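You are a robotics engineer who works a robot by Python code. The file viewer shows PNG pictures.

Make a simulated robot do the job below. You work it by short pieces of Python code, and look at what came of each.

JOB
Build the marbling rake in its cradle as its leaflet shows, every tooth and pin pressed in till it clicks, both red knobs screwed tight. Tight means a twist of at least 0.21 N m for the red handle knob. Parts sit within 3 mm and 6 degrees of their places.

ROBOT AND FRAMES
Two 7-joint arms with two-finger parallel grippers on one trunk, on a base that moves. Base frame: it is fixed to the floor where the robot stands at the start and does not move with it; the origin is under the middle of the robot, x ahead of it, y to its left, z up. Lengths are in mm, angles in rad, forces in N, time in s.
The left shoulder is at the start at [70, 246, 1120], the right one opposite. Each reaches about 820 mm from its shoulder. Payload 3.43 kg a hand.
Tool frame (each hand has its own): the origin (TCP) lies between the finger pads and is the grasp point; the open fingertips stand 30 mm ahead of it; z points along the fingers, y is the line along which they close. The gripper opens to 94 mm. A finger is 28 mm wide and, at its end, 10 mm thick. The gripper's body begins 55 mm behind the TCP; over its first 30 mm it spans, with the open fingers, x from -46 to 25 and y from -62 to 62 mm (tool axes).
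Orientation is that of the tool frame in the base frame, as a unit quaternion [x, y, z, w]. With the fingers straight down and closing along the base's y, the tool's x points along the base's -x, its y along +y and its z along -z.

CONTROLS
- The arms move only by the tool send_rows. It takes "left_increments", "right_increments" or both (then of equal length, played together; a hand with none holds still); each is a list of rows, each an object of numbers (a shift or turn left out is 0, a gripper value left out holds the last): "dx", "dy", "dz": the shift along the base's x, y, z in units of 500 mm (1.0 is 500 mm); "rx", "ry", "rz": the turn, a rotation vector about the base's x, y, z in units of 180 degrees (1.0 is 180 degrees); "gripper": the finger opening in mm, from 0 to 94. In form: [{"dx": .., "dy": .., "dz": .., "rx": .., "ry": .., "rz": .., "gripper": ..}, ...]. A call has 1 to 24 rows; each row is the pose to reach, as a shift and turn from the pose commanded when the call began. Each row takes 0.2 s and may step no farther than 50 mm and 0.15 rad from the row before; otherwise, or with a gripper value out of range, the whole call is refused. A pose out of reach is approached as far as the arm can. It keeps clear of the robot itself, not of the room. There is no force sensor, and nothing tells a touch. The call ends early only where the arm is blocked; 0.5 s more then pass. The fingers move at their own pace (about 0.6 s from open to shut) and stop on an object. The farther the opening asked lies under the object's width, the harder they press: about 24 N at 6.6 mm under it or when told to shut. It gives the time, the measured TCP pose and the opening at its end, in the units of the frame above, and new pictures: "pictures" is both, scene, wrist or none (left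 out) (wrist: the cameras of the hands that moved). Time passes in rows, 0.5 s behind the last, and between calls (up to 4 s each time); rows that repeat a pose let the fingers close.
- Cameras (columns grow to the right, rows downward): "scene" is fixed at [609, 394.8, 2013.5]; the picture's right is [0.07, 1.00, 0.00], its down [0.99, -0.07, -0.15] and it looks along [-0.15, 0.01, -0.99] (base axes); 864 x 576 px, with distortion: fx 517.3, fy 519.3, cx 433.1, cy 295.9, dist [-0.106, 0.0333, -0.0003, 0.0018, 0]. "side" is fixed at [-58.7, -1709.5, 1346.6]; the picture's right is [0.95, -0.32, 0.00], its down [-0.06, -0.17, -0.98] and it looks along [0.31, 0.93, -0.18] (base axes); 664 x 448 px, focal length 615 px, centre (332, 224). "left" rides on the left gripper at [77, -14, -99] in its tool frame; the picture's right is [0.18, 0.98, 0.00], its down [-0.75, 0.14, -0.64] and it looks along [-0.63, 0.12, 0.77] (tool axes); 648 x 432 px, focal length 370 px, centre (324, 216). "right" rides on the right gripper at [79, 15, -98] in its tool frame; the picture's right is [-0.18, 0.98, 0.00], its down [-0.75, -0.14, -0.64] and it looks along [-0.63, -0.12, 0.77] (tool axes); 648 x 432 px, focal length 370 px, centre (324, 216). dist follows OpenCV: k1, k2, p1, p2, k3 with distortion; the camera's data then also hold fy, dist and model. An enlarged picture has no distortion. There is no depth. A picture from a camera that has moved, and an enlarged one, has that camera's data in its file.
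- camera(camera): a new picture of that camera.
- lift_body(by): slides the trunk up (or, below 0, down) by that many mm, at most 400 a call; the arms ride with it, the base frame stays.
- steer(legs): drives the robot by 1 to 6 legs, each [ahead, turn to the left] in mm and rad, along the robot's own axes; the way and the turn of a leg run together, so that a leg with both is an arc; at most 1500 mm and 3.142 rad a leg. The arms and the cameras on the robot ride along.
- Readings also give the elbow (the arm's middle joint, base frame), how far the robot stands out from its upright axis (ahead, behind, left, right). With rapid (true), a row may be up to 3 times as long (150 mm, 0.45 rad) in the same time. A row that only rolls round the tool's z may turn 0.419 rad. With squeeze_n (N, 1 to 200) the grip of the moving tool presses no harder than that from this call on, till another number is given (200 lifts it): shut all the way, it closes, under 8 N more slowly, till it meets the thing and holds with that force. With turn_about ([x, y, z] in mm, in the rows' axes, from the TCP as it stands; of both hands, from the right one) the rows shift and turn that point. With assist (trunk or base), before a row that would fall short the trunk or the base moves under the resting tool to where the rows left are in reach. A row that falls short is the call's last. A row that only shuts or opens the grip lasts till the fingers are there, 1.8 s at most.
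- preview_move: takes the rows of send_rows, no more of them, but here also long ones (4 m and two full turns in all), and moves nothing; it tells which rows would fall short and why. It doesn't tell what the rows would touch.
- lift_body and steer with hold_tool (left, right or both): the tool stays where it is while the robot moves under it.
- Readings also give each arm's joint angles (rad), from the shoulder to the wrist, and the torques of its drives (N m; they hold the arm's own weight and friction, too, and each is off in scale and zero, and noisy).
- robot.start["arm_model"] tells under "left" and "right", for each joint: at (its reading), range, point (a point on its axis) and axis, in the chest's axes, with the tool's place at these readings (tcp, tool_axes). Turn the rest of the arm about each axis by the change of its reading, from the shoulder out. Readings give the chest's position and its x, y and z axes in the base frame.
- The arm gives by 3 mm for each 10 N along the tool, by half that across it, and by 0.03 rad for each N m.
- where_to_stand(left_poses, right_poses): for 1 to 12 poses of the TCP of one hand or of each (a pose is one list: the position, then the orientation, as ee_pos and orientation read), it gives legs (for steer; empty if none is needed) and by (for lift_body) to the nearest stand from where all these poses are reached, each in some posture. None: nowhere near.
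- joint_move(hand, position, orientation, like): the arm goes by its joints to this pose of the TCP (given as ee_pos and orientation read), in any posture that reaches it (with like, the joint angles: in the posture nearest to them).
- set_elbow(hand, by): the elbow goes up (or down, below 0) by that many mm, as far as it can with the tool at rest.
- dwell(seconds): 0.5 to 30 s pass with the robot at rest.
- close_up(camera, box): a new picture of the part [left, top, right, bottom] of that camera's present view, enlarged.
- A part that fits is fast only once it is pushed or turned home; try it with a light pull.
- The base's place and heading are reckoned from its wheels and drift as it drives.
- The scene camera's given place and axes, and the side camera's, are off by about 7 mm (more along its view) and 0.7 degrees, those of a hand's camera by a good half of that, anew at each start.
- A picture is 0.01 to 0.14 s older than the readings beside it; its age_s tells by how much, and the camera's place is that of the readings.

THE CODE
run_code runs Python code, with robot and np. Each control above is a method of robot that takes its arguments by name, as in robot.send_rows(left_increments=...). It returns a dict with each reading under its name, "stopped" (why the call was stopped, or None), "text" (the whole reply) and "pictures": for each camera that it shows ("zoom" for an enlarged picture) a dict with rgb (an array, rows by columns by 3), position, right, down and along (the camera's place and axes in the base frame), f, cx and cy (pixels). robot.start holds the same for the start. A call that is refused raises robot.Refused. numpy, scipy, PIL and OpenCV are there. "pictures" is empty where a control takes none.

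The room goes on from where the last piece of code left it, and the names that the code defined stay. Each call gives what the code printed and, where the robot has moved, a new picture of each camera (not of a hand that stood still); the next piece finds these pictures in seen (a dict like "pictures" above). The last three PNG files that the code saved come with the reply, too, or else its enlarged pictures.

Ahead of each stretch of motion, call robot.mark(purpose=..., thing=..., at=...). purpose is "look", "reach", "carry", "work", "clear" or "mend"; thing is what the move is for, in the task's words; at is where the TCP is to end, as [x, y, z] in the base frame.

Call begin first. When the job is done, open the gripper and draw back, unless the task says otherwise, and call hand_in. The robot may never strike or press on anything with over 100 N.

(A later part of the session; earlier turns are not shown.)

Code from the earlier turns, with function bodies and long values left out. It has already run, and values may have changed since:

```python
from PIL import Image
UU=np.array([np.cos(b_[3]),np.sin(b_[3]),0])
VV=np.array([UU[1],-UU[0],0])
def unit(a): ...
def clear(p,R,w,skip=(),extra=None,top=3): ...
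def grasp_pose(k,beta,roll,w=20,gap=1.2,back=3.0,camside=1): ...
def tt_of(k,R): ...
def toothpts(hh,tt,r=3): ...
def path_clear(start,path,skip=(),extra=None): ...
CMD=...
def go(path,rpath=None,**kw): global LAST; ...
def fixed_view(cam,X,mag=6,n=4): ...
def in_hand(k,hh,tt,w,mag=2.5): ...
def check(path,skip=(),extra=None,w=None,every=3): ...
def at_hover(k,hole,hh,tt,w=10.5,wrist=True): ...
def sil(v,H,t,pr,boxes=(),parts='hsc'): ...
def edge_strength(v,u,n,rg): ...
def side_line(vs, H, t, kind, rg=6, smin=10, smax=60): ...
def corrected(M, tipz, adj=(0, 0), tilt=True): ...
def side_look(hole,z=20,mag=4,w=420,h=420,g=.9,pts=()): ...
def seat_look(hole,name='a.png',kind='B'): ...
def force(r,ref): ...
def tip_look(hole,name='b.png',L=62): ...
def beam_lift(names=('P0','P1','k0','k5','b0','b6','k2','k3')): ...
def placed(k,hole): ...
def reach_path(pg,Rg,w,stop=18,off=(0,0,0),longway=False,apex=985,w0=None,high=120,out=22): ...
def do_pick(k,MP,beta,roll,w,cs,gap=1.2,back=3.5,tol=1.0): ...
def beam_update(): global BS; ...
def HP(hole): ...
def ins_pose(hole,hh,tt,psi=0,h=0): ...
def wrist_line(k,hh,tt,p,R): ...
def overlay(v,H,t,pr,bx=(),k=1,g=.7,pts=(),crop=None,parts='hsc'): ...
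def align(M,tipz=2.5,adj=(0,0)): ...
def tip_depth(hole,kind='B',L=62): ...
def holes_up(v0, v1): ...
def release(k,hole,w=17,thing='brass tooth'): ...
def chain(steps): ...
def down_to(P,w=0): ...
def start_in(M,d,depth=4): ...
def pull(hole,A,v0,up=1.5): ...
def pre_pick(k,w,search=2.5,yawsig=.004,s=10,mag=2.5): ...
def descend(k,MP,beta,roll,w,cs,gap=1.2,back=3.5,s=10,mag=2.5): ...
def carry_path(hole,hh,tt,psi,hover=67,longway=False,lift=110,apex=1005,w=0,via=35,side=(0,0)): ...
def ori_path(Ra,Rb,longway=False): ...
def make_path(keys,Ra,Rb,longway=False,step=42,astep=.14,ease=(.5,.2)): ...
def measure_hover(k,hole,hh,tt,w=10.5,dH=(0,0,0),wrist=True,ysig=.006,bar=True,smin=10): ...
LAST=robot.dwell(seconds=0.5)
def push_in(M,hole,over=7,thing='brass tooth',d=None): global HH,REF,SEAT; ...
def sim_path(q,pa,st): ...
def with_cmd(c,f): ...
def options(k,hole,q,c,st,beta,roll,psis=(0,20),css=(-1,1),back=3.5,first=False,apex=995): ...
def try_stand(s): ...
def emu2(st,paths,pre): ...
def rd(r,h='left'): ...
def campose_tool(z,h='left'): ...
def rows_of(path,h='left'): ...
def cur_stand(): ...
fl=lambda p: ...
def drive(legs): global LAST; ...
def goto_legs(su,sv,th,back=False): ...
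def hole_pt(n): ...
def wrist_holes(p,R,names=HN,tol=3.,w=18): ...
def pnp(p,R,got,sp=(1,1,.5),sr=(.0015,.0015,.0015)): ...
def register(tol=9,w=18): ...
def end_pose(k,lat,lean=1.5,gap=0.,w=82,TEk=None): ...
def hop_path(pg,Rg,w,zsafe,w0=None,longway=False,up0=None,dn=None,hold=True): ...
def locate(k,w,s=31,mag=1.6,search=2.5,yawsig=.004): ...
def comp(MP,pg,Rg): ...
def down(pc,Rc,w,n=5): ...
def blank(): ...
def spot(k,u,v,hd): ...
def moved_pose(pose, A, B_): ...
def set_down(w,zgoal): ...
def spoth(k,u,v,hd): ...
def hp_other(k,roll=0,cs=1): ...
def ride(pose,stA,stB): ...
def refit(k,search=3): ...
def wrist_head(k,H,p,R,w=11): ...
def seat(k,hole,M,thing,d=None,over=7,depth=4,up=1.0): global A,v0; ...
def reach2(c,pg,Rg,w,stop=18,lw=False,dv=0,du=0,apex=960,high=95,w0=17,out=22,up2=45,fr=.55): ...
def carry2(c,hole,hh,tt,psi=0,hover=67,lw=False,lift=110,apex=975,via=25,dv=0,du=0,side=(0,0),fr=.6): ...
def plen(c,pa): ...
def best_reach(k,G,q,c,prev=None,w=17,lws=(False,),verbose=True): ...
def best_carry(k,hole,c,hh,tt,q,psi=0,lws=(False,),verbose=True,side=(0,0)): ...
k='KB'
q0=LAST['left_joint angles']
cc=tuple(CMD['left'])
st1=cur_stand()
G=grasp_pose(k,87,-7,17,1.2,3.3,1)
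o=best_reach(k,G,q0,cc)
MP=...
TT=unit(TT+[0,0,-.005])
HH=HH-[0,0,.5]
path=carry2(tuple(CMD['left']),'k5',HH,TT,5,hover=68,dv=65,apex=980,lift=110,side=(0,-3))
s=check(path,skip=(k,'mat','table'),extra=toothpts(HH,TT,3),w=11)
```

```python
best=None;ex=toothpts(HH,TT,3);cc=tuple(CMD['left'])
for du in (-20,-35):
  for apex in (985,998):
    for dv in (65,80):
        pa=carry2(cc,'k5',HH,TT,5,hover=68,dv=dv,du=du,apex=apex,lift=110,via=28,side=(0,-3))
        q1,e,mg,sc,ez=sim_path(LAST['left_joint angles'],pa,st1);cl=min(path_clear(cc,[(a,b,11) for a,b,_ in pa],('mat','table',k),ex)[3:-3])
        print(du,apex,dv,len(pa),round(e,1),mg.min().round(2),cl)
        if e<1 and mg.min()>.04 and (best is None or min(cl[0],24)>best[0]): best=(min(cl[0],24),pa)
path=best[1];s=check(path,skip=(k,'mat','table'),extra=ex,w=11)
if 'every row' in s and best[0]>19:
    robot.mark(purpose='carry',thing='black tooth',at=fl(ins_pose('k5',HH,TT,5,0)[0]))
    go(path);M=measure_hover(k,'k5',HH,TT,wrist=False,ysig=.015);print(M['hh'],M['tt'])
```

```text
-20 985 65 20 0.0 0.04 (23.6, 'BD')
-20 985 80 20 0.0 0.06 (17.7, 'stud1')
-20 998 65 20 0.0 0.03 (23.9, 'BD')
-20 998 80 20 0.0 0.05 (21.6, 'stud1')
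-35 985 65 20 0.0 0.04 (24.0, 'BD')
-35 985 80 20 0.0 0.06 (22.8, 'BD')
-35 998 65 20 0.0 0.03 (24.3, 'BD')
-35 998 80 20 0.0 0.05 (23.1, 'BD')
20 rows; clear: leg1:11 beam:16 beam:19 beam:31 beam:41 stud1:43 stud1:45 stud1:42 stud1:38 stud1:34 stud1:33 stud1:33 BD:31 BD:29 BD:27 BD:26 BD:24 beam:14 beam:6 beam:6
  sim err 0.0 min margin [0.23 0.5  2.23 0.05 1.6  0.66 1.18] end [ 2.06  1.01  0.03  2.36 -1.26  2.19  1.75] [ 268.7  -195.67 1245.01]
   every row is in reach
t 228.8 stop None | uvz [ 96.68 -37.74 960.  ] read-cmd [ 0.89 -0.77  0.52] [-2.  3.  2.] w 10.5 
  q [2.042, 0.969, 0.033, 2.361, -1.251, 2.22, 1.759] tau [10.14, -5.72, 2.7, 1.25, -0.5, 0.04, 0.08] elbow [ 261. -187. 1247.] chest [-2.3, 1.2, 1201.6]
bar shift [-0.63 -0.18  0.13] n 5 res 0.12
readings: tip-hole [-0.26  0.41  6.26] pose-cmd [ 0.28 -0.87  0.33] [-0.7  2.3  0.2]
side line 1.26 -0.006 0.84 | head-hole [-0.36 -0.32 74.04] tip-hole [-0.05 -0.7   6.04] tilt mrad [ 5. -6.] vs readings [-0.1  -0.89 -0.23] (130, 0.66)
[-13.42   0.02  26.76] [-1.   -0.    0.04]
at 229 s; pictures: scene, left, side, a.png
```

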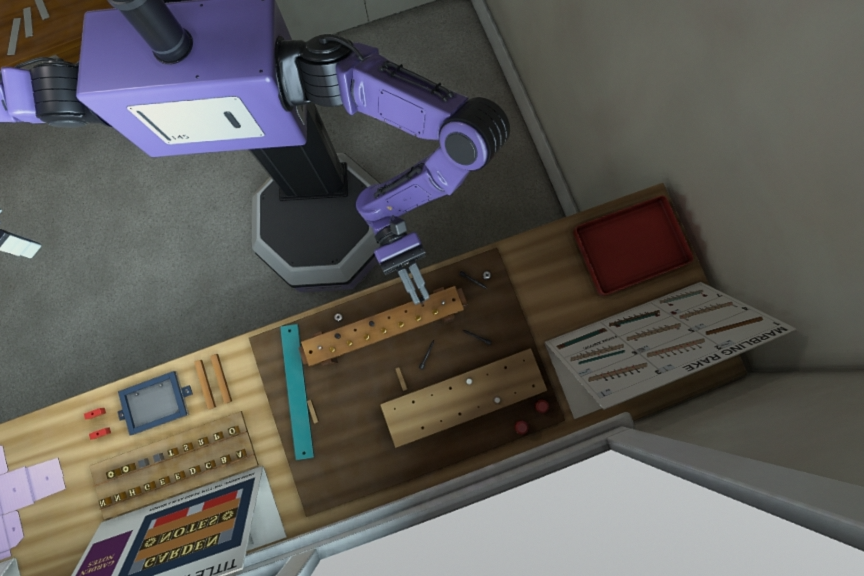

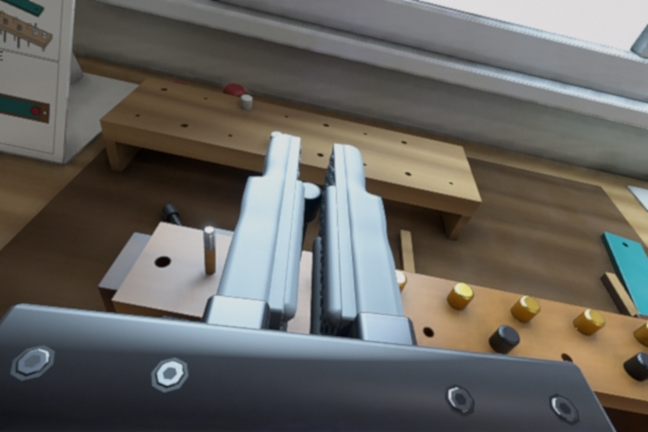

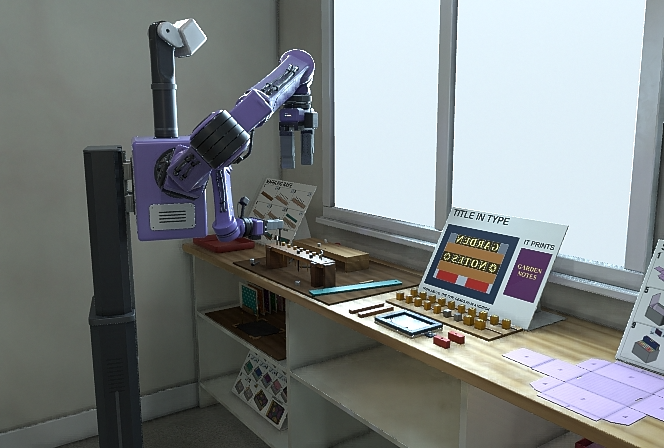

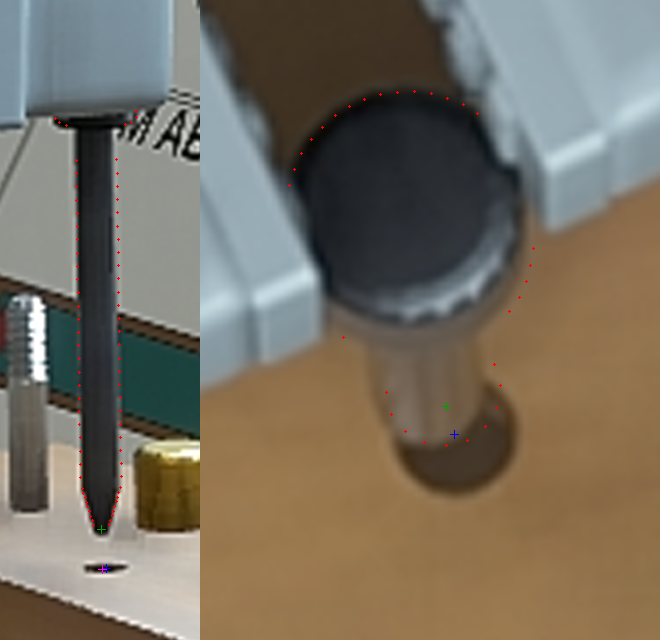

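```python
M['t']=unit(M['t']-(UU*.7+VV*.3)/68);M['tt']=M['R'].T@M['t']
ok=seat(k,'k5',M,'black tooth',d=(0.6,1.3),over=7,up=0.8)
```

```text
t 230.0 stop None | uvz [ 97.44 -36.78 950.3 ] read-cmd [ 0.52 -0.72  0.86] [-2.  5. -0.] w 10.5 
  q [1.993, 0.962, 0.061, 2.33, -1.257, 2.227, 1.768] tau [10.32, -4.19, 2.78, 1.56, -0.46, 0.1, 0.08] elbow [ 260. -186. 1245.] chest [-2.4, 1.2, 1201.6]
start F [-0.4  1.2 -0.9] short by 0.0
t 231.9 stop None | uvz [ 96.38 -38.46 888.2 ] read-cmd [ 0.01 -0.88  3.71] [  7. -13.   5.] w 10.7 
  q [1.649, 0.859, 0.244, 2.124, -1.328, 2.365, 1.772] tau [4.73, -4.04, 1.03, 2.56, 0.18, -1.34, 0.13] elbow [ 229. -163. 1187.] chest [-4.1, 0.7, 1201.5]
F [ 4.1 -2.2 16.5] head underside by readings [-0.41 -0.04 -2.86]
t 232.8 stop None | uvz [ 96.25 -38.39 891.1 ] read-cmd [ 0.11 -0.98 -1.19] [ 0.  9. -1.] w 10.7 
  q [1.686, 0.876, 0.223, 2.152, -1.304, 2.325, 1.785] tau [13.24, -1.82, 2.99, 1.7, -0.97, 0.0, 0.09] elbow [ 233. -164. 1193.] chest [-1.0, 1.9, 1201.0]
F [ 0.3  0.8 -4.2] bar rose {'k1': 0.79, 'k3': 1.19, 'k4': 1.21, 'P0': 0.19}
at 233 s; pictures: scene, left, side, a.png
```

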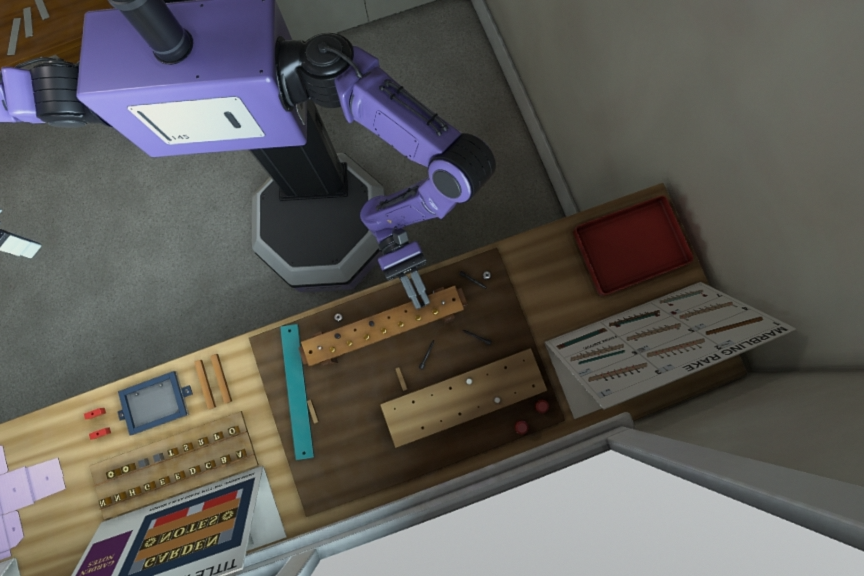

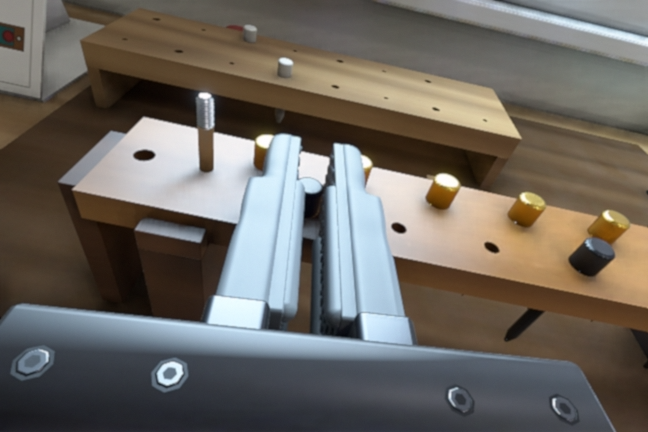

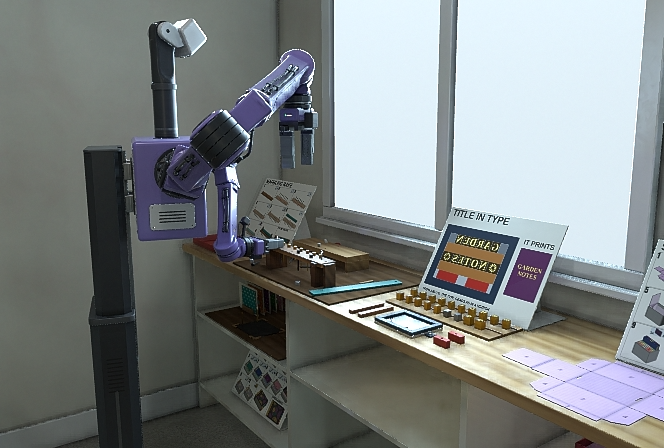

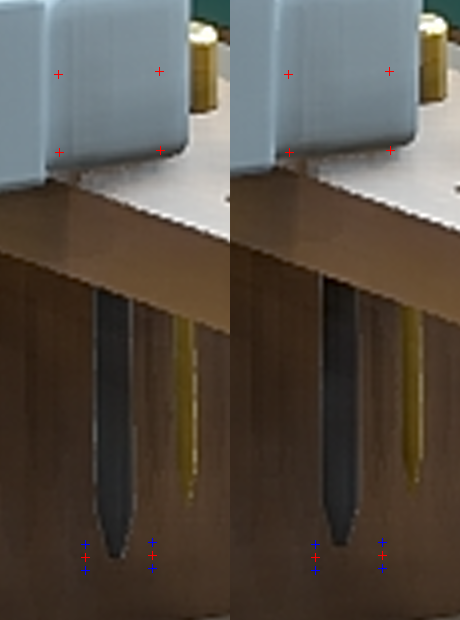

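```python
release(k,'k5',w=17,thing='black tooth')
k='KC';refit(k);q0=LAST['left_joint angles'];cc=tuple(CMD['left']);st1=cur_stand()
for cs in (1,-1):
    be=86 if cs>0 else 84
    G=grasp_pose(k,be,-4,17,1.2,3.3,cs);print(cs,G[2],clear(G[0],G[1],17,skip=(k,'mat','table'),top=4))
    o=best_reach(k,G,q0,cc)
    if o: o2=best_carry(k,'k4',G[:2],G[2],tt_of(k,G[1]),o[0]['q'])
blank()
```

```text
t 234.1 stop None | uvz [ 96.7  -38.15 889.  ] read-cmd [ 0.21 -0.49 -0.49] [-2.  5. -0.] w 16.4 
  q [1.674, 0.871, 0.229, 2.143, -1.309, 2.332, 1.789] tau [12.25, -0.71, 2.16, 1.68, -0.36, 0.12, 0.09] elbow [ 229. -162. 1191.] chest [-0.8, 1.6, 1201.2]
KC moved [ 0.  -0.2 -0. ] 0.004 (108, 0.44)
1 [-11.54  -0.    26.52] [(10.6, 'beam'), (12.3, 'stop1'), (24.0, 'leg1'), (42.8, 'sp1')]
  reach {'lw': False, 'dv': 30, 'apex': 945, 'high': 90, 'n': 26, 'L': 255, 'mg': np.float64(0.07), 'sc': 106, 'cl': (14.7, 'stud1'), 'q': array([ 2.39,  0.81, -0.36,  1.94, -0.81, -0.27,  1.08])}
  reach {'lw': False, 'dv': 30, 'apex': 945, 'high': 110, 'n': 27, 'L': 269, 'mg': np.float64(0.07), 'sc': 104, 'cl': (15.0, 'stud1'), 'q': array([ 2.38,  0.78, -0.37,  1.94, -0.74, -0.26,  1.01])}
  carry {'lw': False, 'dv': 60, 'apex': 965, 'lift': 100, 'n': 25, 'L': 301, 'mg': np.float64(0.06), 'sc': 123, 'cl': (4.6, 'stud1'), 'q': array([ 1.62,  0.89,  0.33,  2.16, -1.32,  2.23,  1.75])}
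  carry {'lw': False, 'dv': 90, 'apex': 990, 'lift': 100, 'n': 25, 'L': 336, 'mg': np.float64(0.08), 'sc': 122, 'cl': (8.3, 'stud1'), 'q': array([ 1.64,  0.87,  0.31,  2.16, -1.31,  2.25,  1.76])}
-1 [11.56  0.   27.41] [(11.1, 'beam'), (14.7, 'stop1'), (24.3, 'leg1'), (42.8, 'sp1')]
  reach {'lw': False, 'dv': 30, 'apex': 945, 'high': 90, 'n': 17, 'L': 252, 'mg': np.float64(0.07), 'sc': 96, 'cl': (13.8, 'stud1'), 'q': array([ 2.16,  0.37, -0.49,  1.97,  1.33, -0.31,  2.41])}
  reach {'lw': False, 'dv': 30, 'apex': 945, 'high': 110, 'n': 17, 'L': 266, 'mg': np.float64(0.07), 'sc': 94, 'cl': (14.1, 'stud1'), 'q': array([ 2.16,  0.36, -0.5 ,  1.97,  1.36, -0.33,  2.4 ])}
at 234 s; pictures: scene, left, side, a.png
```

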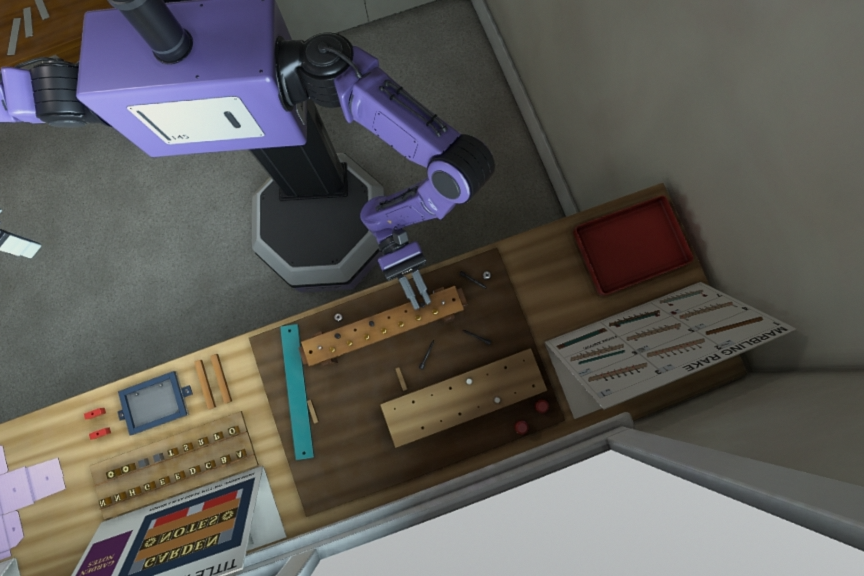

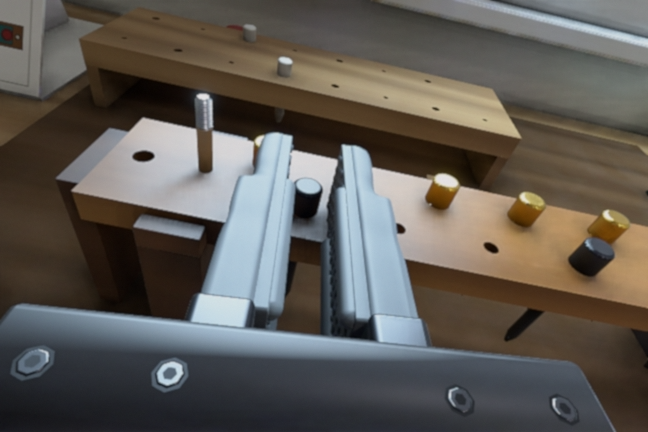

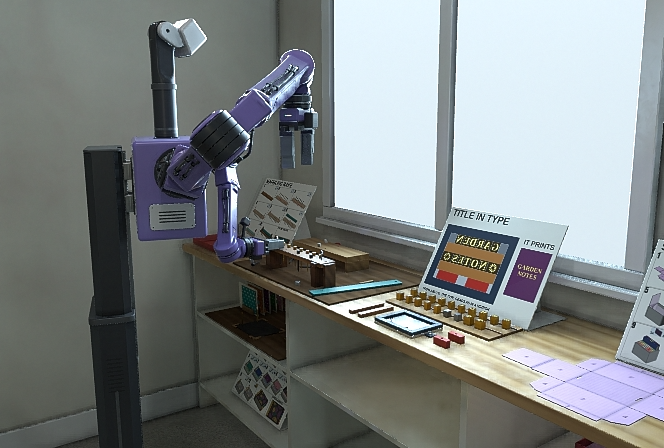

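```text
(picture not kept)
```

```python
import itertools
G=grasp_pose(k,86,-4,17,1.2,3.3,1);tt=tt_of(k,G[1]);ex=toothpts(G[2],tt,3)
def search(fn,grid,q,c,skip,ex,w,tail,cut=(2,-3),n=3):
    out=[]
    for vals in itertools.product(*grid.values()):
        kw=dict(zip(grid,vals));pa=fn(**kw)
        cl=min(path_clear(c,[(a,b,w) for a,b,_ in pa],skip,ex)[cut[0]:cut[1]])
        if cl[0]<14: continue
        q1,e,mg,sc,ez=sim_path(q,pa+tail,st1)
        if e>1 or mg.min()<.04: continue
        out.append(dict(kw=kw,n=len(pa),L=round(plen(c,pa)),mg=round(float(mg.min()),2),sc=round(sc),cl=cl,q=q1.round(2),pa=pa))
    out.sort(key=lambda o:o['L']+12*o['n']-12*min(o['cl'][0],25)-400*min(o['mg'],.12))
    for o in out[:n]: print('  ',{a:b for a,b in o.items() if a!='pa'})
    return out
o=search(lambda **kw:reach2(cc,G[0],G[1],17,**kw),dict(dv=(40,70),du=(0,30),apex=(965,985),high=(100,),up2=(52,62)),q0,cc,('mat','table',k),None,17,[(G[0],G[1],17)],cut=(2,-4))
o2=search(lambda **kw:carry2(G[:2],'k4',G[2],tt,0,hover=68,**kw),dict(dv=(75,100),du=(-30,0),apex=(995,1015),lift=(110,),fr=(.45,.6),via=(25,)),o[0]['q'],G[:2],('mat','table',k),ex,11,[ins_pose('k4',G[2],tt,0,0)+(0,)],cut=(3,-3))
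```

```text
{'kw': {'dv': 40, 'du': 0, 'apex': 985, 'high': 100, 'up2': 52}, 'n': 27, 'L': 299, 'mg': 0.04, 'sc': 98, 'cl': (25.9, 'stud1'), 'q': array([ 2.38,  0.79, -0.37,  1.94, -0.76, -0.26,  1.03])}
   {'kw': {'dv': 70, 'du': 0, 'apex': 985, 'high': 100, 'up2': 52}, 'n': 27, 'L': 321, 'mg': 0.09, 'sc': 103, 'cl': (24.9, 'stud1'), 'q': array([ 2.37,  0.77, -0.37,  1.94, -0.71, -0.25,  0.98])}
   {'kw': {'dv': 40, 'du': 0, 'apex': 965, 'high': 100, 'up2': 62}, 'n': 27, 'L': 289, 'mg': 0.05, 'sc': 102, 'cl': (23.2, 'stud1'), 'q': array([ 2.38,  0.79, -0.37,  1.94, -0.77, -0.26,  1.04])}
   {'kw': {'dv': 75, 'du': -30, 'apex': 995, 'lift': 110, 'fr': 0.45, 'via': 25}, 'n': 26, 'L': 327, 'mg': 0.05, 'sc': 107, 'cl': (17.6, 'stud1'), 'q': array([ 1.67,  0.8 ,  0.26,  2.16, -1.28,  2.3 ,  1.79])}
   {'kw': {'dv': 100, 'du': -30, 'apex': 995, 'lift': 110, 'fr': 0.6, 'via': 25}, 'n': 26, 'L': 349, 'mg': 0.08, 'sc': 114, 'cl': (16.5, 'BB'), 'q': array([ 1.66,  0.83,  0.28,  2.16, -1.3 ,  2.28,  1.77])}
   {'kw': {'dv': 100, 'du': -30, 'apex': 1015, 'lift': 110, 'fr': 0.6, 'via': 25}, 'n': 26, 'L': 362, 'mg': 0.07, 'sc': 112, 'cl': (17.9, 'BB'), 'q': array([ 1.67,  0.79,  0.25,  2.16, -1.28,  2.3 ,  1.79])}
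at 234 s; pictures: none, as the robot has not moved
```

```python
path=reach2(cc,G[0],G[1],17,dv=55,apex=980,high=100,up2=56)
s=check(path,skip=('mat','table'))
if 'every row' in s:
    robot.mark(purpose='reach',thing='black tooth',at=fl(G[0]))
    go(path);MP=pre_pick(k,16.6,s=15);print(clear(MP[0],MP[1],17,skip=(k,)))
    Image.fromarray(tip_depth('k5')[0]).save('b.png')
```

```text
27 rows; clear: KB:2 stud1:23 stud1:27 stud1:30 stud1:32 stud1:34 stud1:32 stud1:29 stud1:27 stud1:27 stud1:29 stud1:31 stud1:33 stud1:34 stud1:34 stud1:38 stud1:41 stud1:41 stud1:43 stud1:49 beam:46 beam:42 beam:35 beam:30 KC:18 KC:10 KC:10
  sim err 0.0 min margin [0.09 0.72 1.99 0.07 1.54 0.57 1.25] end [ 2.46  0.77 -0.41  1.98 -0.73 -0.29  1.01] [ 237.6  -207.46 1338.81]
   every row is in reach
t 240.6 stop None | uvz [210.63 -73.63 837.2 ] read-cmd [-0.18 -0.29 -0.34] [ 6. -1.  1.] w 16.4 
  q [2.475, 0.792, -0.405, 1.979, -0.817, -0.316, 1.096] tau [11.18, -11.65, 1.63, -1.36, -0.03, 0.11, 0.04] elbow [ 245. -214. 1336.] chest [-1.6, 0.9, 1201.4]
pose-cmd [ 0.2  -0.48  0.16] [ 5.5 -0.   0.7] tooth shift [0.36 0.99 0.  ] yaw mrad 0.5 (57, 0.47)
[(19.2, 'mat'), (24.3, 'table'), (26.3, 'beam')]
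at 241 s; pictures: scene, left, side, a.png, b.png
```

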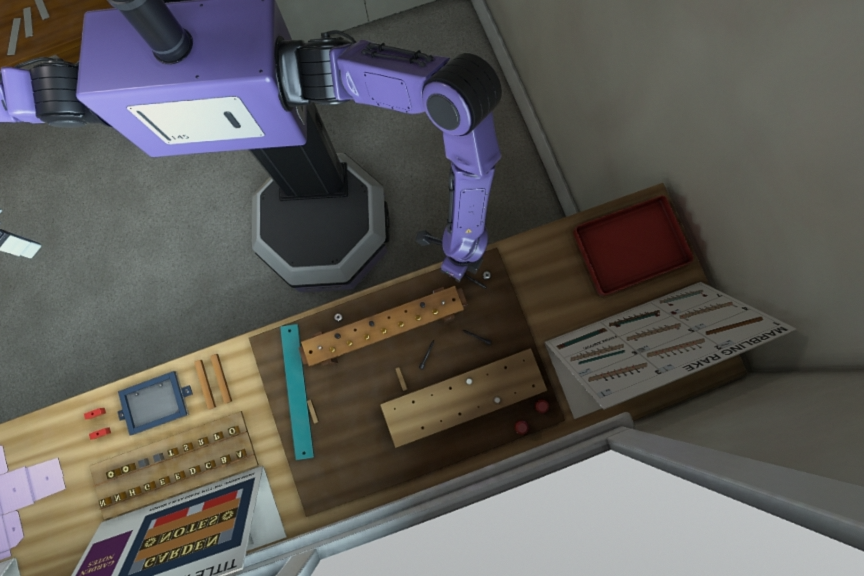

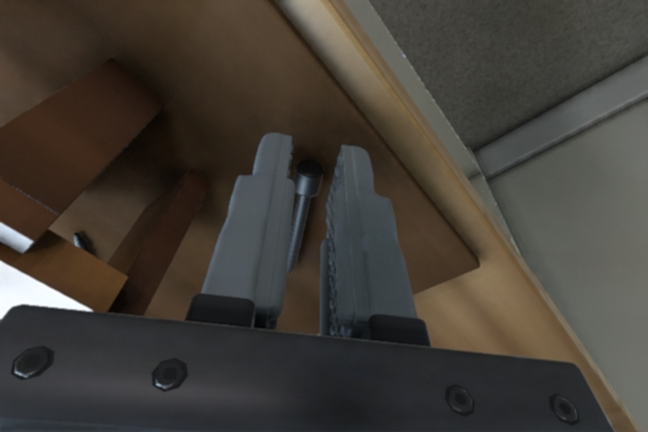

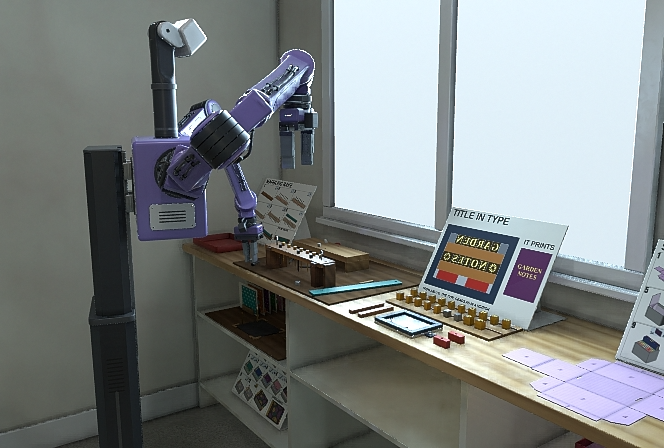

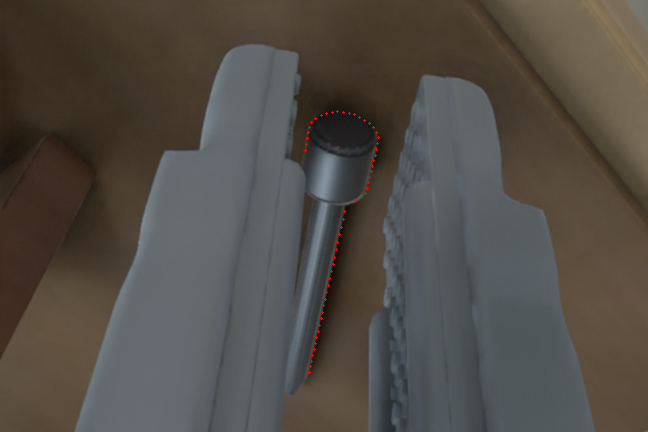

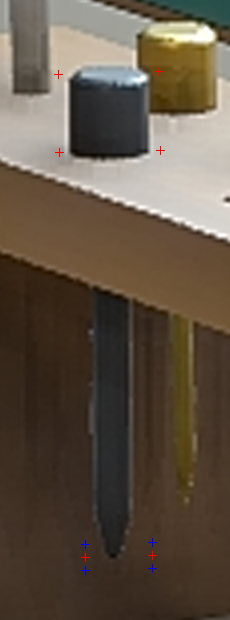

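```python
HH,TT=do_pick(k,MP,86,-4,17,1,gap=1.2,back=3.3,tol=1.5)
print(HH,TT,LAST['left_gripper_width']);TT=unit(TT+[0,0,-.01]);HH=HH-[0,0,.8]
cc=tuple(CMD['left']);ex=toothpts(HH,TT,3)
o2=search(lambda **kw:carry2(cc,'k4',HH,TT,0,hover=68,**kw),dict(dv=(80,95),du=(-50,-30),apex=(1000,1020),lift=(120,),fr=(.45,.55),via=(30,)),LAST['left_joint angles'],cc,('mat','table',k),ex,11,[ins_pose('k4',HH,TT,0,0)+(0,)],cut=(3,-3));blank()
```

```text
t 241.7 stop None | uvz [210.74 -72.97 821.2 ] read-cmd [-0.93 -0.98  1.77] [0. 2. 1.] w 16.4 
  q [2.4, 0.82, -0.363, 1.937, -0.822, -0.295, 1.086] tau [11.3, -11.74, 1.93, -1.1, -0.04, 0.12, 0.08] elbow [ 245. -206. 1318.] chest [-1.3, 1.0, 1201.4]
head in tool [-12.01  -0.12  27.77] wanted [-11.54  -0.    26.52] (47, 0.33)
t 242.2 stop None | uvz [210.62 -72.91 821.1 ] read-cmd [-0.83 -1.08  1.67] [0. 2. 1.] w 10.7 
  q [2.4, 0.82, -0.363, 1.937, -0.822, -0.295, 1.086] tau [11.68, -10.38, 1.74, -1.54, 0.02, 0.04, 0.07] elbow [ 245. -206. 1318.] chest [-1.3, 1.0, 1201.4]
[-12.01  -0.    27.77] [-1.    0.    0.06] 10.7
   {'kw': {'dv': 80, 'du': -50, 'apex': 1000, 'lift': 120, 'fr': 0.55, 'via': 30}, 'n': 26, 'L': 343, 'mg': 0.05, 'sc': 106, 'cl': (21.7, 'BB'), 'q': array([ 1.67,  0.76,  0.24,  2.15, -1.3 ,  2.36,  1.78])}
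   {'kw': {'dv': 80, 'du': -50, 'apex': 1000, 'lift': 120, 'fr': 0.45, 'via': 30}, 'n': 26, 'L': 344, 'mg': 0.05, 'sc': 100, 'cl': (21.4, 'BB'), 'q': array([ 1.67,  0.74,  0.23,  2.15, -1.29,  2.36,  1.79])}
   {'kw': {'dv': 80, 'du': -30, 'apex': 1000, 'lift': 120, 'fr': 0.45, 'via': 30}, 'n': 26, 'L': 343, 'mg': 0.05, 'sc': 107, 'cl': (20.9, 'BB'), 'q': array([ 1.65,  0.8 ,  0.27,  2.15, -1.31,  2.33,  1.77])}
at 242 s; pictures: scene, left, side, a.png
```

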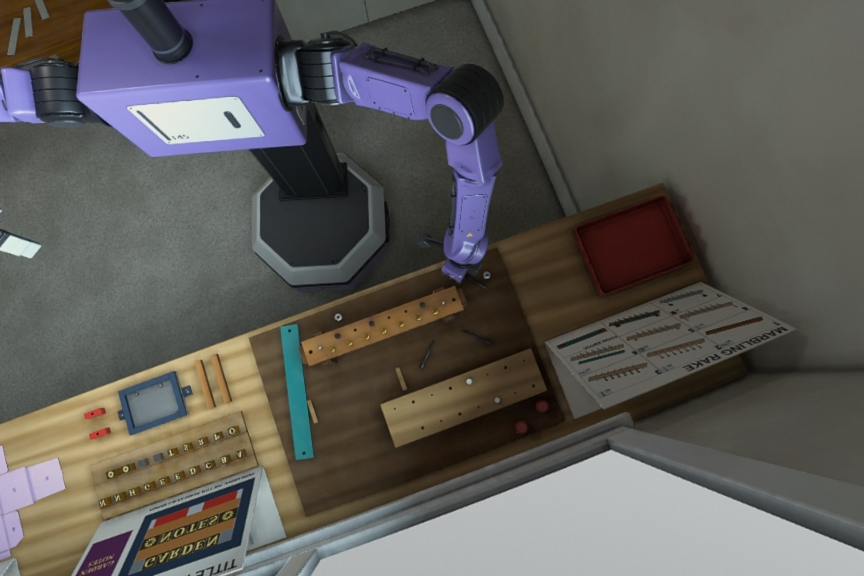

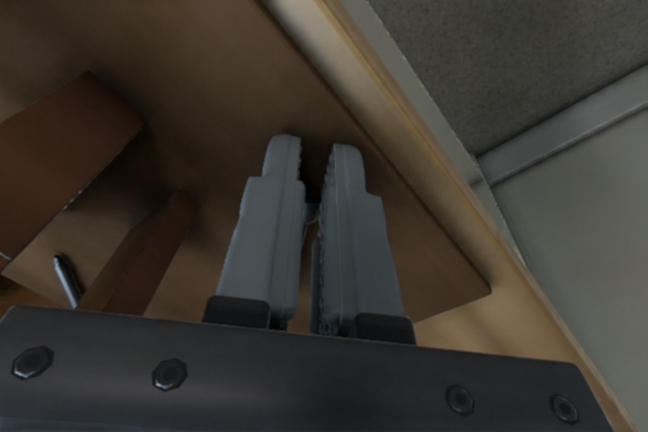

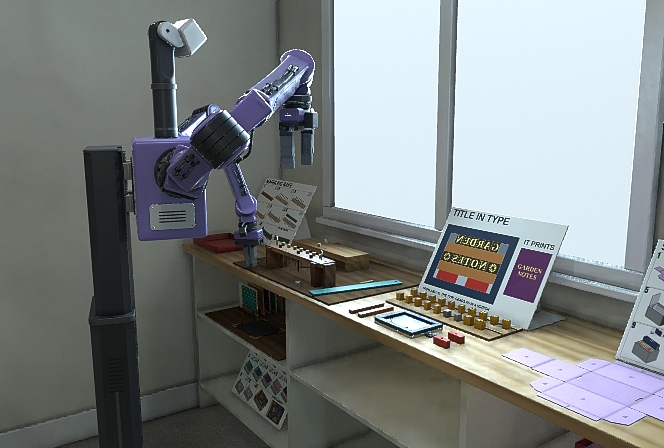

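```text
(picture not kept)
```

```python
path=o2[0]['pa'];s=check(path,skip=(k,'mat','table'),extra=ex,w=11)
if 'every row' in s:
    robot.mark(purpose='carry',thing='black tooth',at=fl(ins_pose('k4',HH,TT,0,0)[0]))
    go(path);M=measure_hover(k,'k4',HH,TT,wrist=False,ysig=.015);print(M['hh'],M['tt'])
```

```text
26 rows; clear: sp1:15 stop1:32 stop1:35 beam:40 beam:46 stud1:42 stud1:39 stud1:40 stud1:40 stud1:40 stud1:43 stud1:48 stud1:47 stud1:40 stud1:34 stud1:28 stud1:25 stud1:25 stud1:30 KB:29 BB:25 BB:22 BB:22 beam:14 beam:6 beam:6
  sim err 0.0 min margin [0.14 0.76 1.99 0.05 1.65 0.57 1.13] end [ 1.99  0.79  0.09  2.36 -1.21  2.28  1.79] [ 215.73 -159.22 1257.95]
   every row is in reach
t 248.2 stop None | uvz [ 58.66 -38.78 959.  ] read-cmd [-0.17 -0.81  0.48] [ 0.  4. -2.] w 10.7 
  q [2.007, 0.686, 0.052, 2.365, -1.161, 2.327, 1.845] tau [11.98, -4.3, 2.32, 0.93, -0.46, 0.25, 0.07] elbow [ 191. -154. 1268.] chest [-0.8, 2.0, 1199.6]
bar shift [-0.62 -0.32  0.02] n 4 res 0.1
readings: tip-hole [-0.02 -0.1   6.69] pose-cmd [-0.04 -0.16  0.75] [ 1.7  3.3 -3.4]
side line 0.31 0.024 0.88 | head-hole [-0.39 -0.16 74.43] tip-hole [ 0.49 -2.52  6.47] tilt mrad [ 13. -35.] vs readings [-0.2  -0.24 -0.26] (126, 0.71)
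[-12.28   0.2   26.75] [-1.   -0.01  0.02]
at 248 s; pictures: scene, left, side, a.png
```

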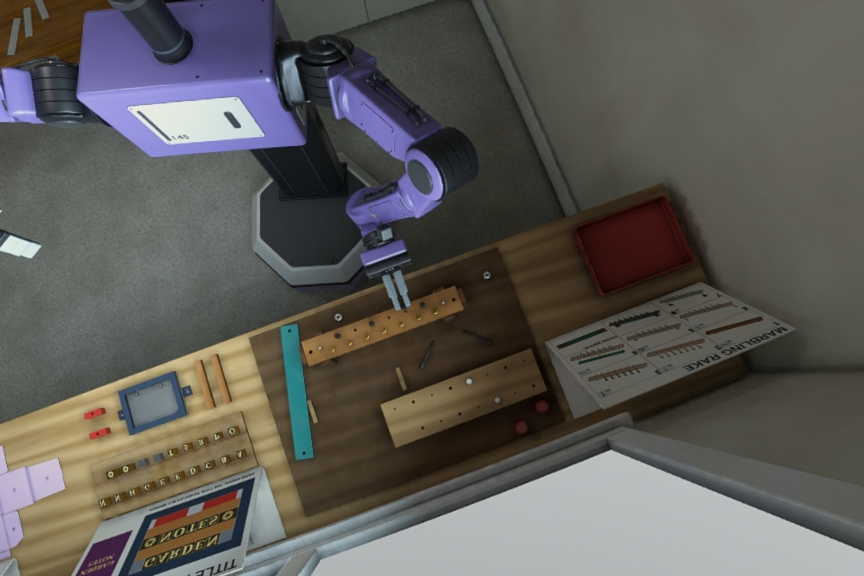

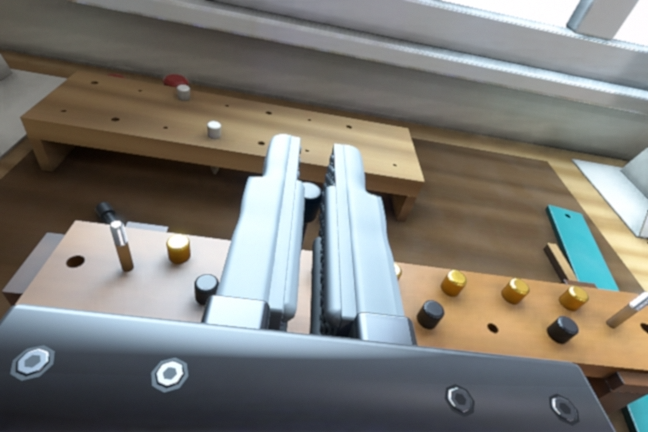

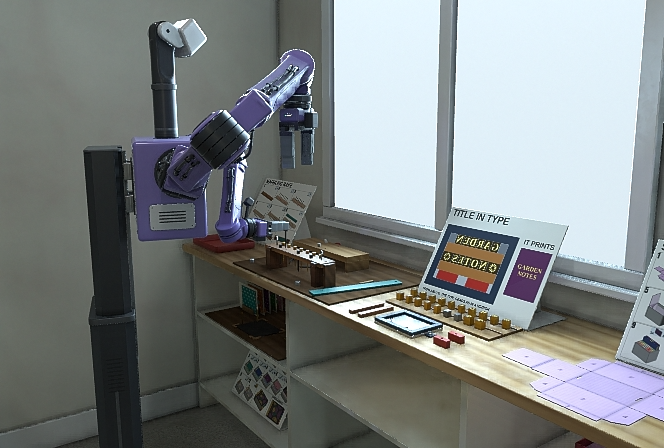

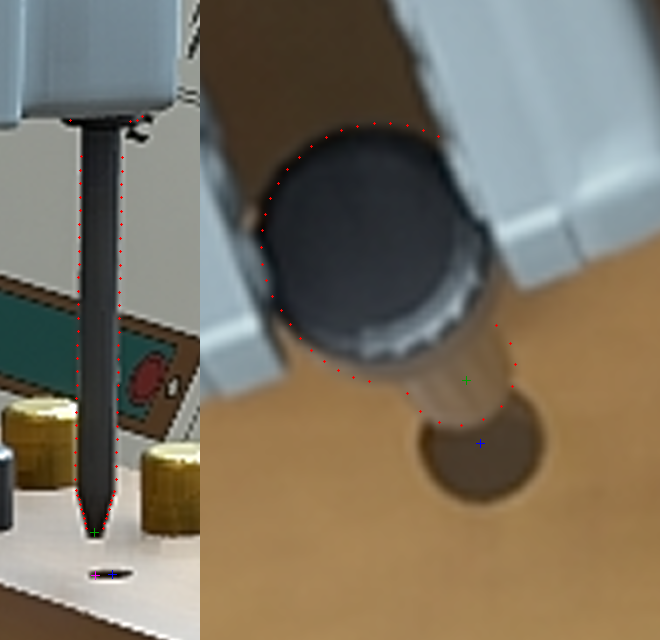

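```python
HH,TT=align(M,3,adj=(-.4,0));M=measure_hover(k,'k4',HH,TT,wrist=False,ysig=.015,bar=False)
```

```text
shift [ 0.48 -0.31 -4.34]
t 249.1 stop None | uvz [ 60.36 -40.25 954.4 ] read-cmd [-1.63  0.03  0.22] [-4.  4. -2.] w 10.7 
  q [1.963, 0.672, 0.061, 2.339, -1.234, 2.412, 1.812] tau [12.16, -3.56, 1.9, 1.05, -0.41, 0.2, 0.08] elbow [ 186. -148. 1259.] chest [-1.1, 1.9, 1199.6]
readings: tip-hole [ 0.23 -1.45  3.21] pose-cmd [-1.45  0.01  1.01] [-3.1  3.9 -2.5]
side line 0.26 -0.006 0.88 | head-hole [ 0.3  -1.2  71.17] tip-hole [ 0.9  -1.34  3.17] tilt mrad [ 9. -2.] vs readings [-0.23  0.12 -0.04] (131, 0.69)
at 249 s; pictures: scene, left, side, a.png
```

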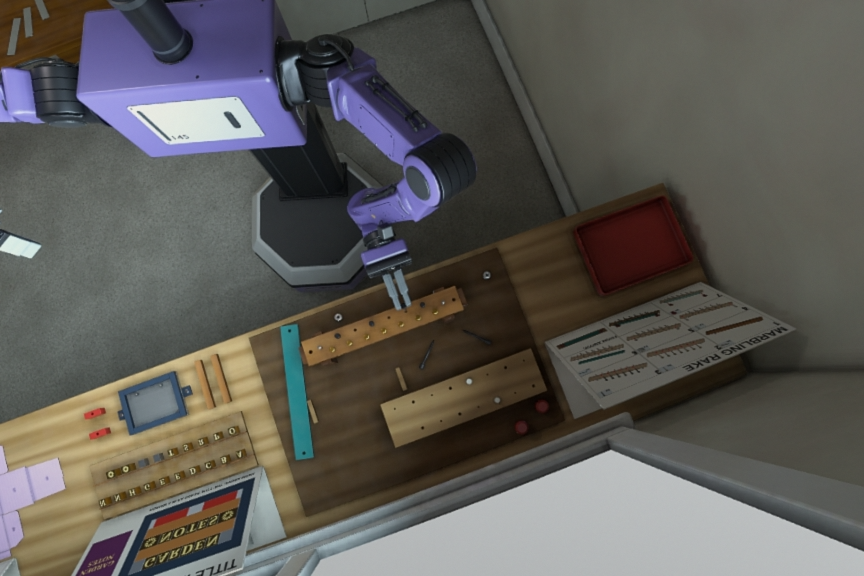

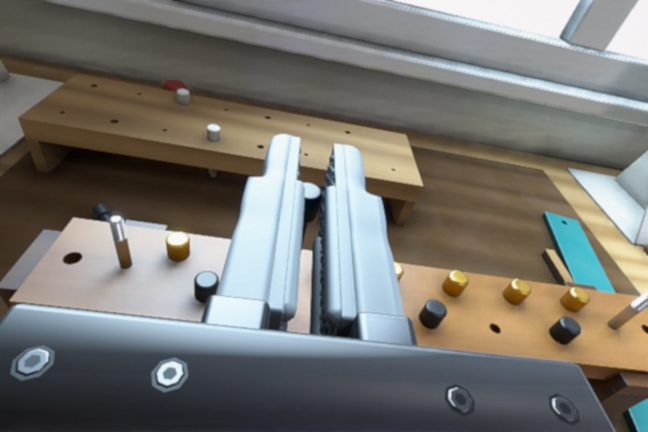

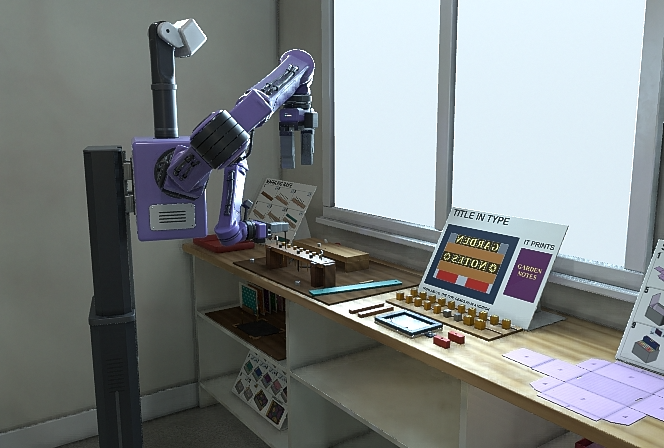

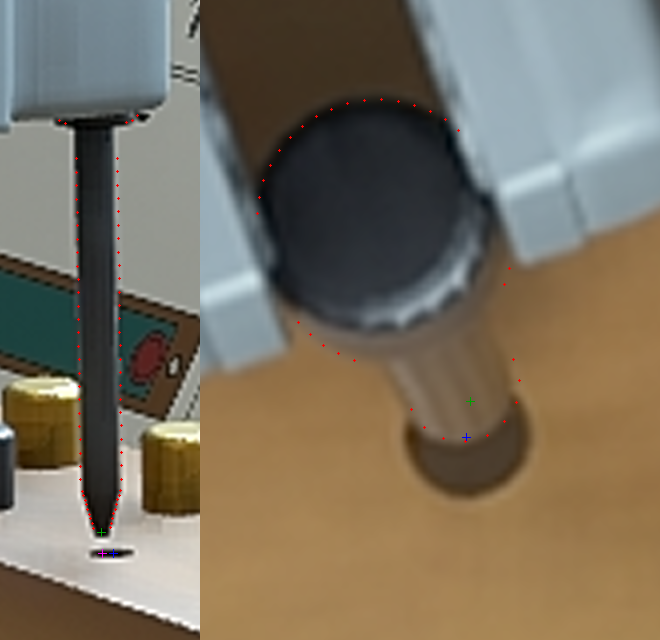

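```python
ok=seat(k,'k4',M,'black tooth',d=(-0.5,1.4),over=7,up=0.8)
```

```text
t 250.3 stop None | uvz [ 58.75 -37.7  947.9 ] read-cmd [-0.22 -0.7   0.89] [-4.  5. -2.] w 10.7 
  q [1.929, 0.667, 0.079, 2.313, -1.236, 2.416, 1.813] tau [12.29, -3.12, 2.12, 1.0, -0.36, 0.16, 0.07] elbow [ 184. -142. 1254.] chest [-0.9, 1.9, 1199.6]
start F [ 0.1 -0.4  0.2] short by -0.1
t 252.1 stop None | uvz [ 59.16 -38.   886.4 ] read-cmd [ 0.14 -0.77  4.32] [  2. -14.   4.] w 11.0 
  q [1.656, 0.606, 0.178, 2.101, -1.306, 2.519, 1.799] tau [5.43, -3.11, 0.65, 2.62, 0.24, -1.07, 0.1] elbow [ 161. -130. 1193.] chest [-3.4, -0.1, 1200.1]
F [ 2.8 -0.4 17.6] head underside by readings [-0.09  1.28 -3.13]
t 252.9 stop None | uvz [ 59.21 -38.51 888.4 ] read-cmd [-0.36 -0.87 -1.48] [-3.  8.  2.] w 10.7 
  q [1.695, 0.6, 0.159, 2.136, -1.269, 2.494, 1.82] tau [14.97, -2.04, 2.69, 1.64, -0.97, -0.18, 0.14] elbow [ 164. -133. 1198.] chest [-1.4, 2.5, 1198.1]
F [ 1.7  1.7 -4.1] bar rose {'k1': 0.58, 'k3': 1.02, 'P0': 0.04}
at 253 s; pictures: scene, left, side, a.png
```

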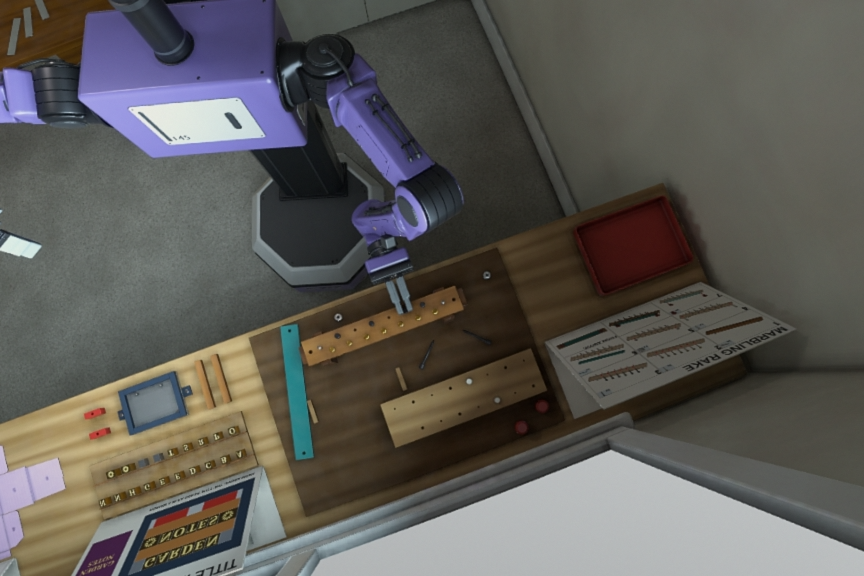

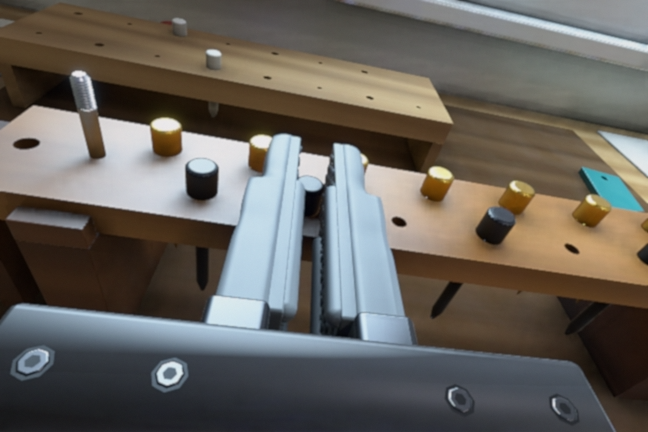

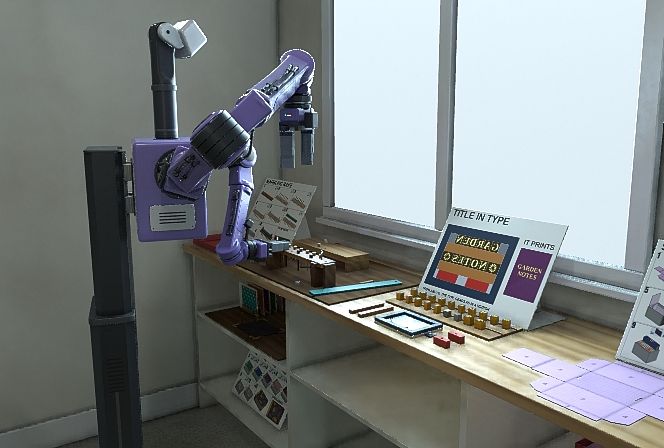

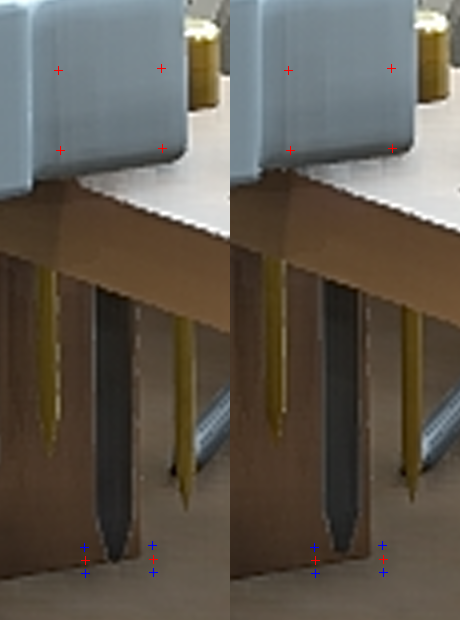

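```python
release(k,'k4',w=17,thing='black tooth')
k='KF';refit(k);q0=LAST['left_joint angles'];cc=tuple(CMD['left']);st1=cur_stand()
G=grasp_pose(k,86,2,17,1.2,3.3,1);print(G[2],clear(G[0],G[1],17,skip=(k,'mat','table'),top=4));tt=tt_of(k,G[1]);ex=toothpts(G[2],tt,3)
o=search(lambda **kw:reach2(cc,G[0],G[1],17,**kw),dict(dv=(0,30),du=(0,-25),apex=(965,985),high=(100,),up2=(52,)),q0,cc,('mat','table',k),None,17,[(G[0],G[1],17)],cut=(2,-5))
o2=search(lambda **kw:carry2(G[:2],'k3',G[2],tt,0,hover=68,**kw),dict(dv=(0,30),du=(-30,0),apex=(985,1005),lift=(110,),fr=(.55,),via=(30,)),o[0]['q'],G[:2],('mat','table',k),ex,11,[ins_pose('k3',G[2],tt,0,0)+(0,)],cut=(3,-3));blank()
```

```text
t 254.0 stop None | uvz [ 58.79 -38.53 887.8 ] read-cmd [-0.26 -1.27  0.72] [-5.  7. -4.] w 16.8 
  q [1.689, 0.602, 0.159, 2.131, -1.271, 2.489, 1.829] tau [13.45, -0.84, 1.64, 1.27, -0.29, 0.19, 0.05] elbow [ 161. -134. 1196.] chest [-1.0, 1.2, 1198.8]
KF moved [-0. -0. -0.] 0.001 (108, 0.47)
[-11.58  -0.    25.88] [(13.3, 'rack'), (43.2, 'leaf'), (52.2, 'rackleg1'), (58.4, 'pin0')]
Traceback (most recent call last):
  File "code156", line 5, in <module>
    o2=search(lambda **kw:carry2(G[:2],'k3',G[2],tt,0,hover=68,**kw),dict(dv=(0,30),du=(-30,0),apex=(985,1005),lift=(110,),fr=(.55,),via=(30,)),o[0]['q'],G[:2],('mat','table',k),ex,11,[ins_pose('k3',G[2],tt,0,0)+(0,)],cut=(3,-3));blank()
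                                                                                                                                                ~^^^
IndexError: list index out of range
at 254 s; pictures: scene, left, side, 1700_zoom.png, 1701_zoom.png, 1702_zoom.png
```

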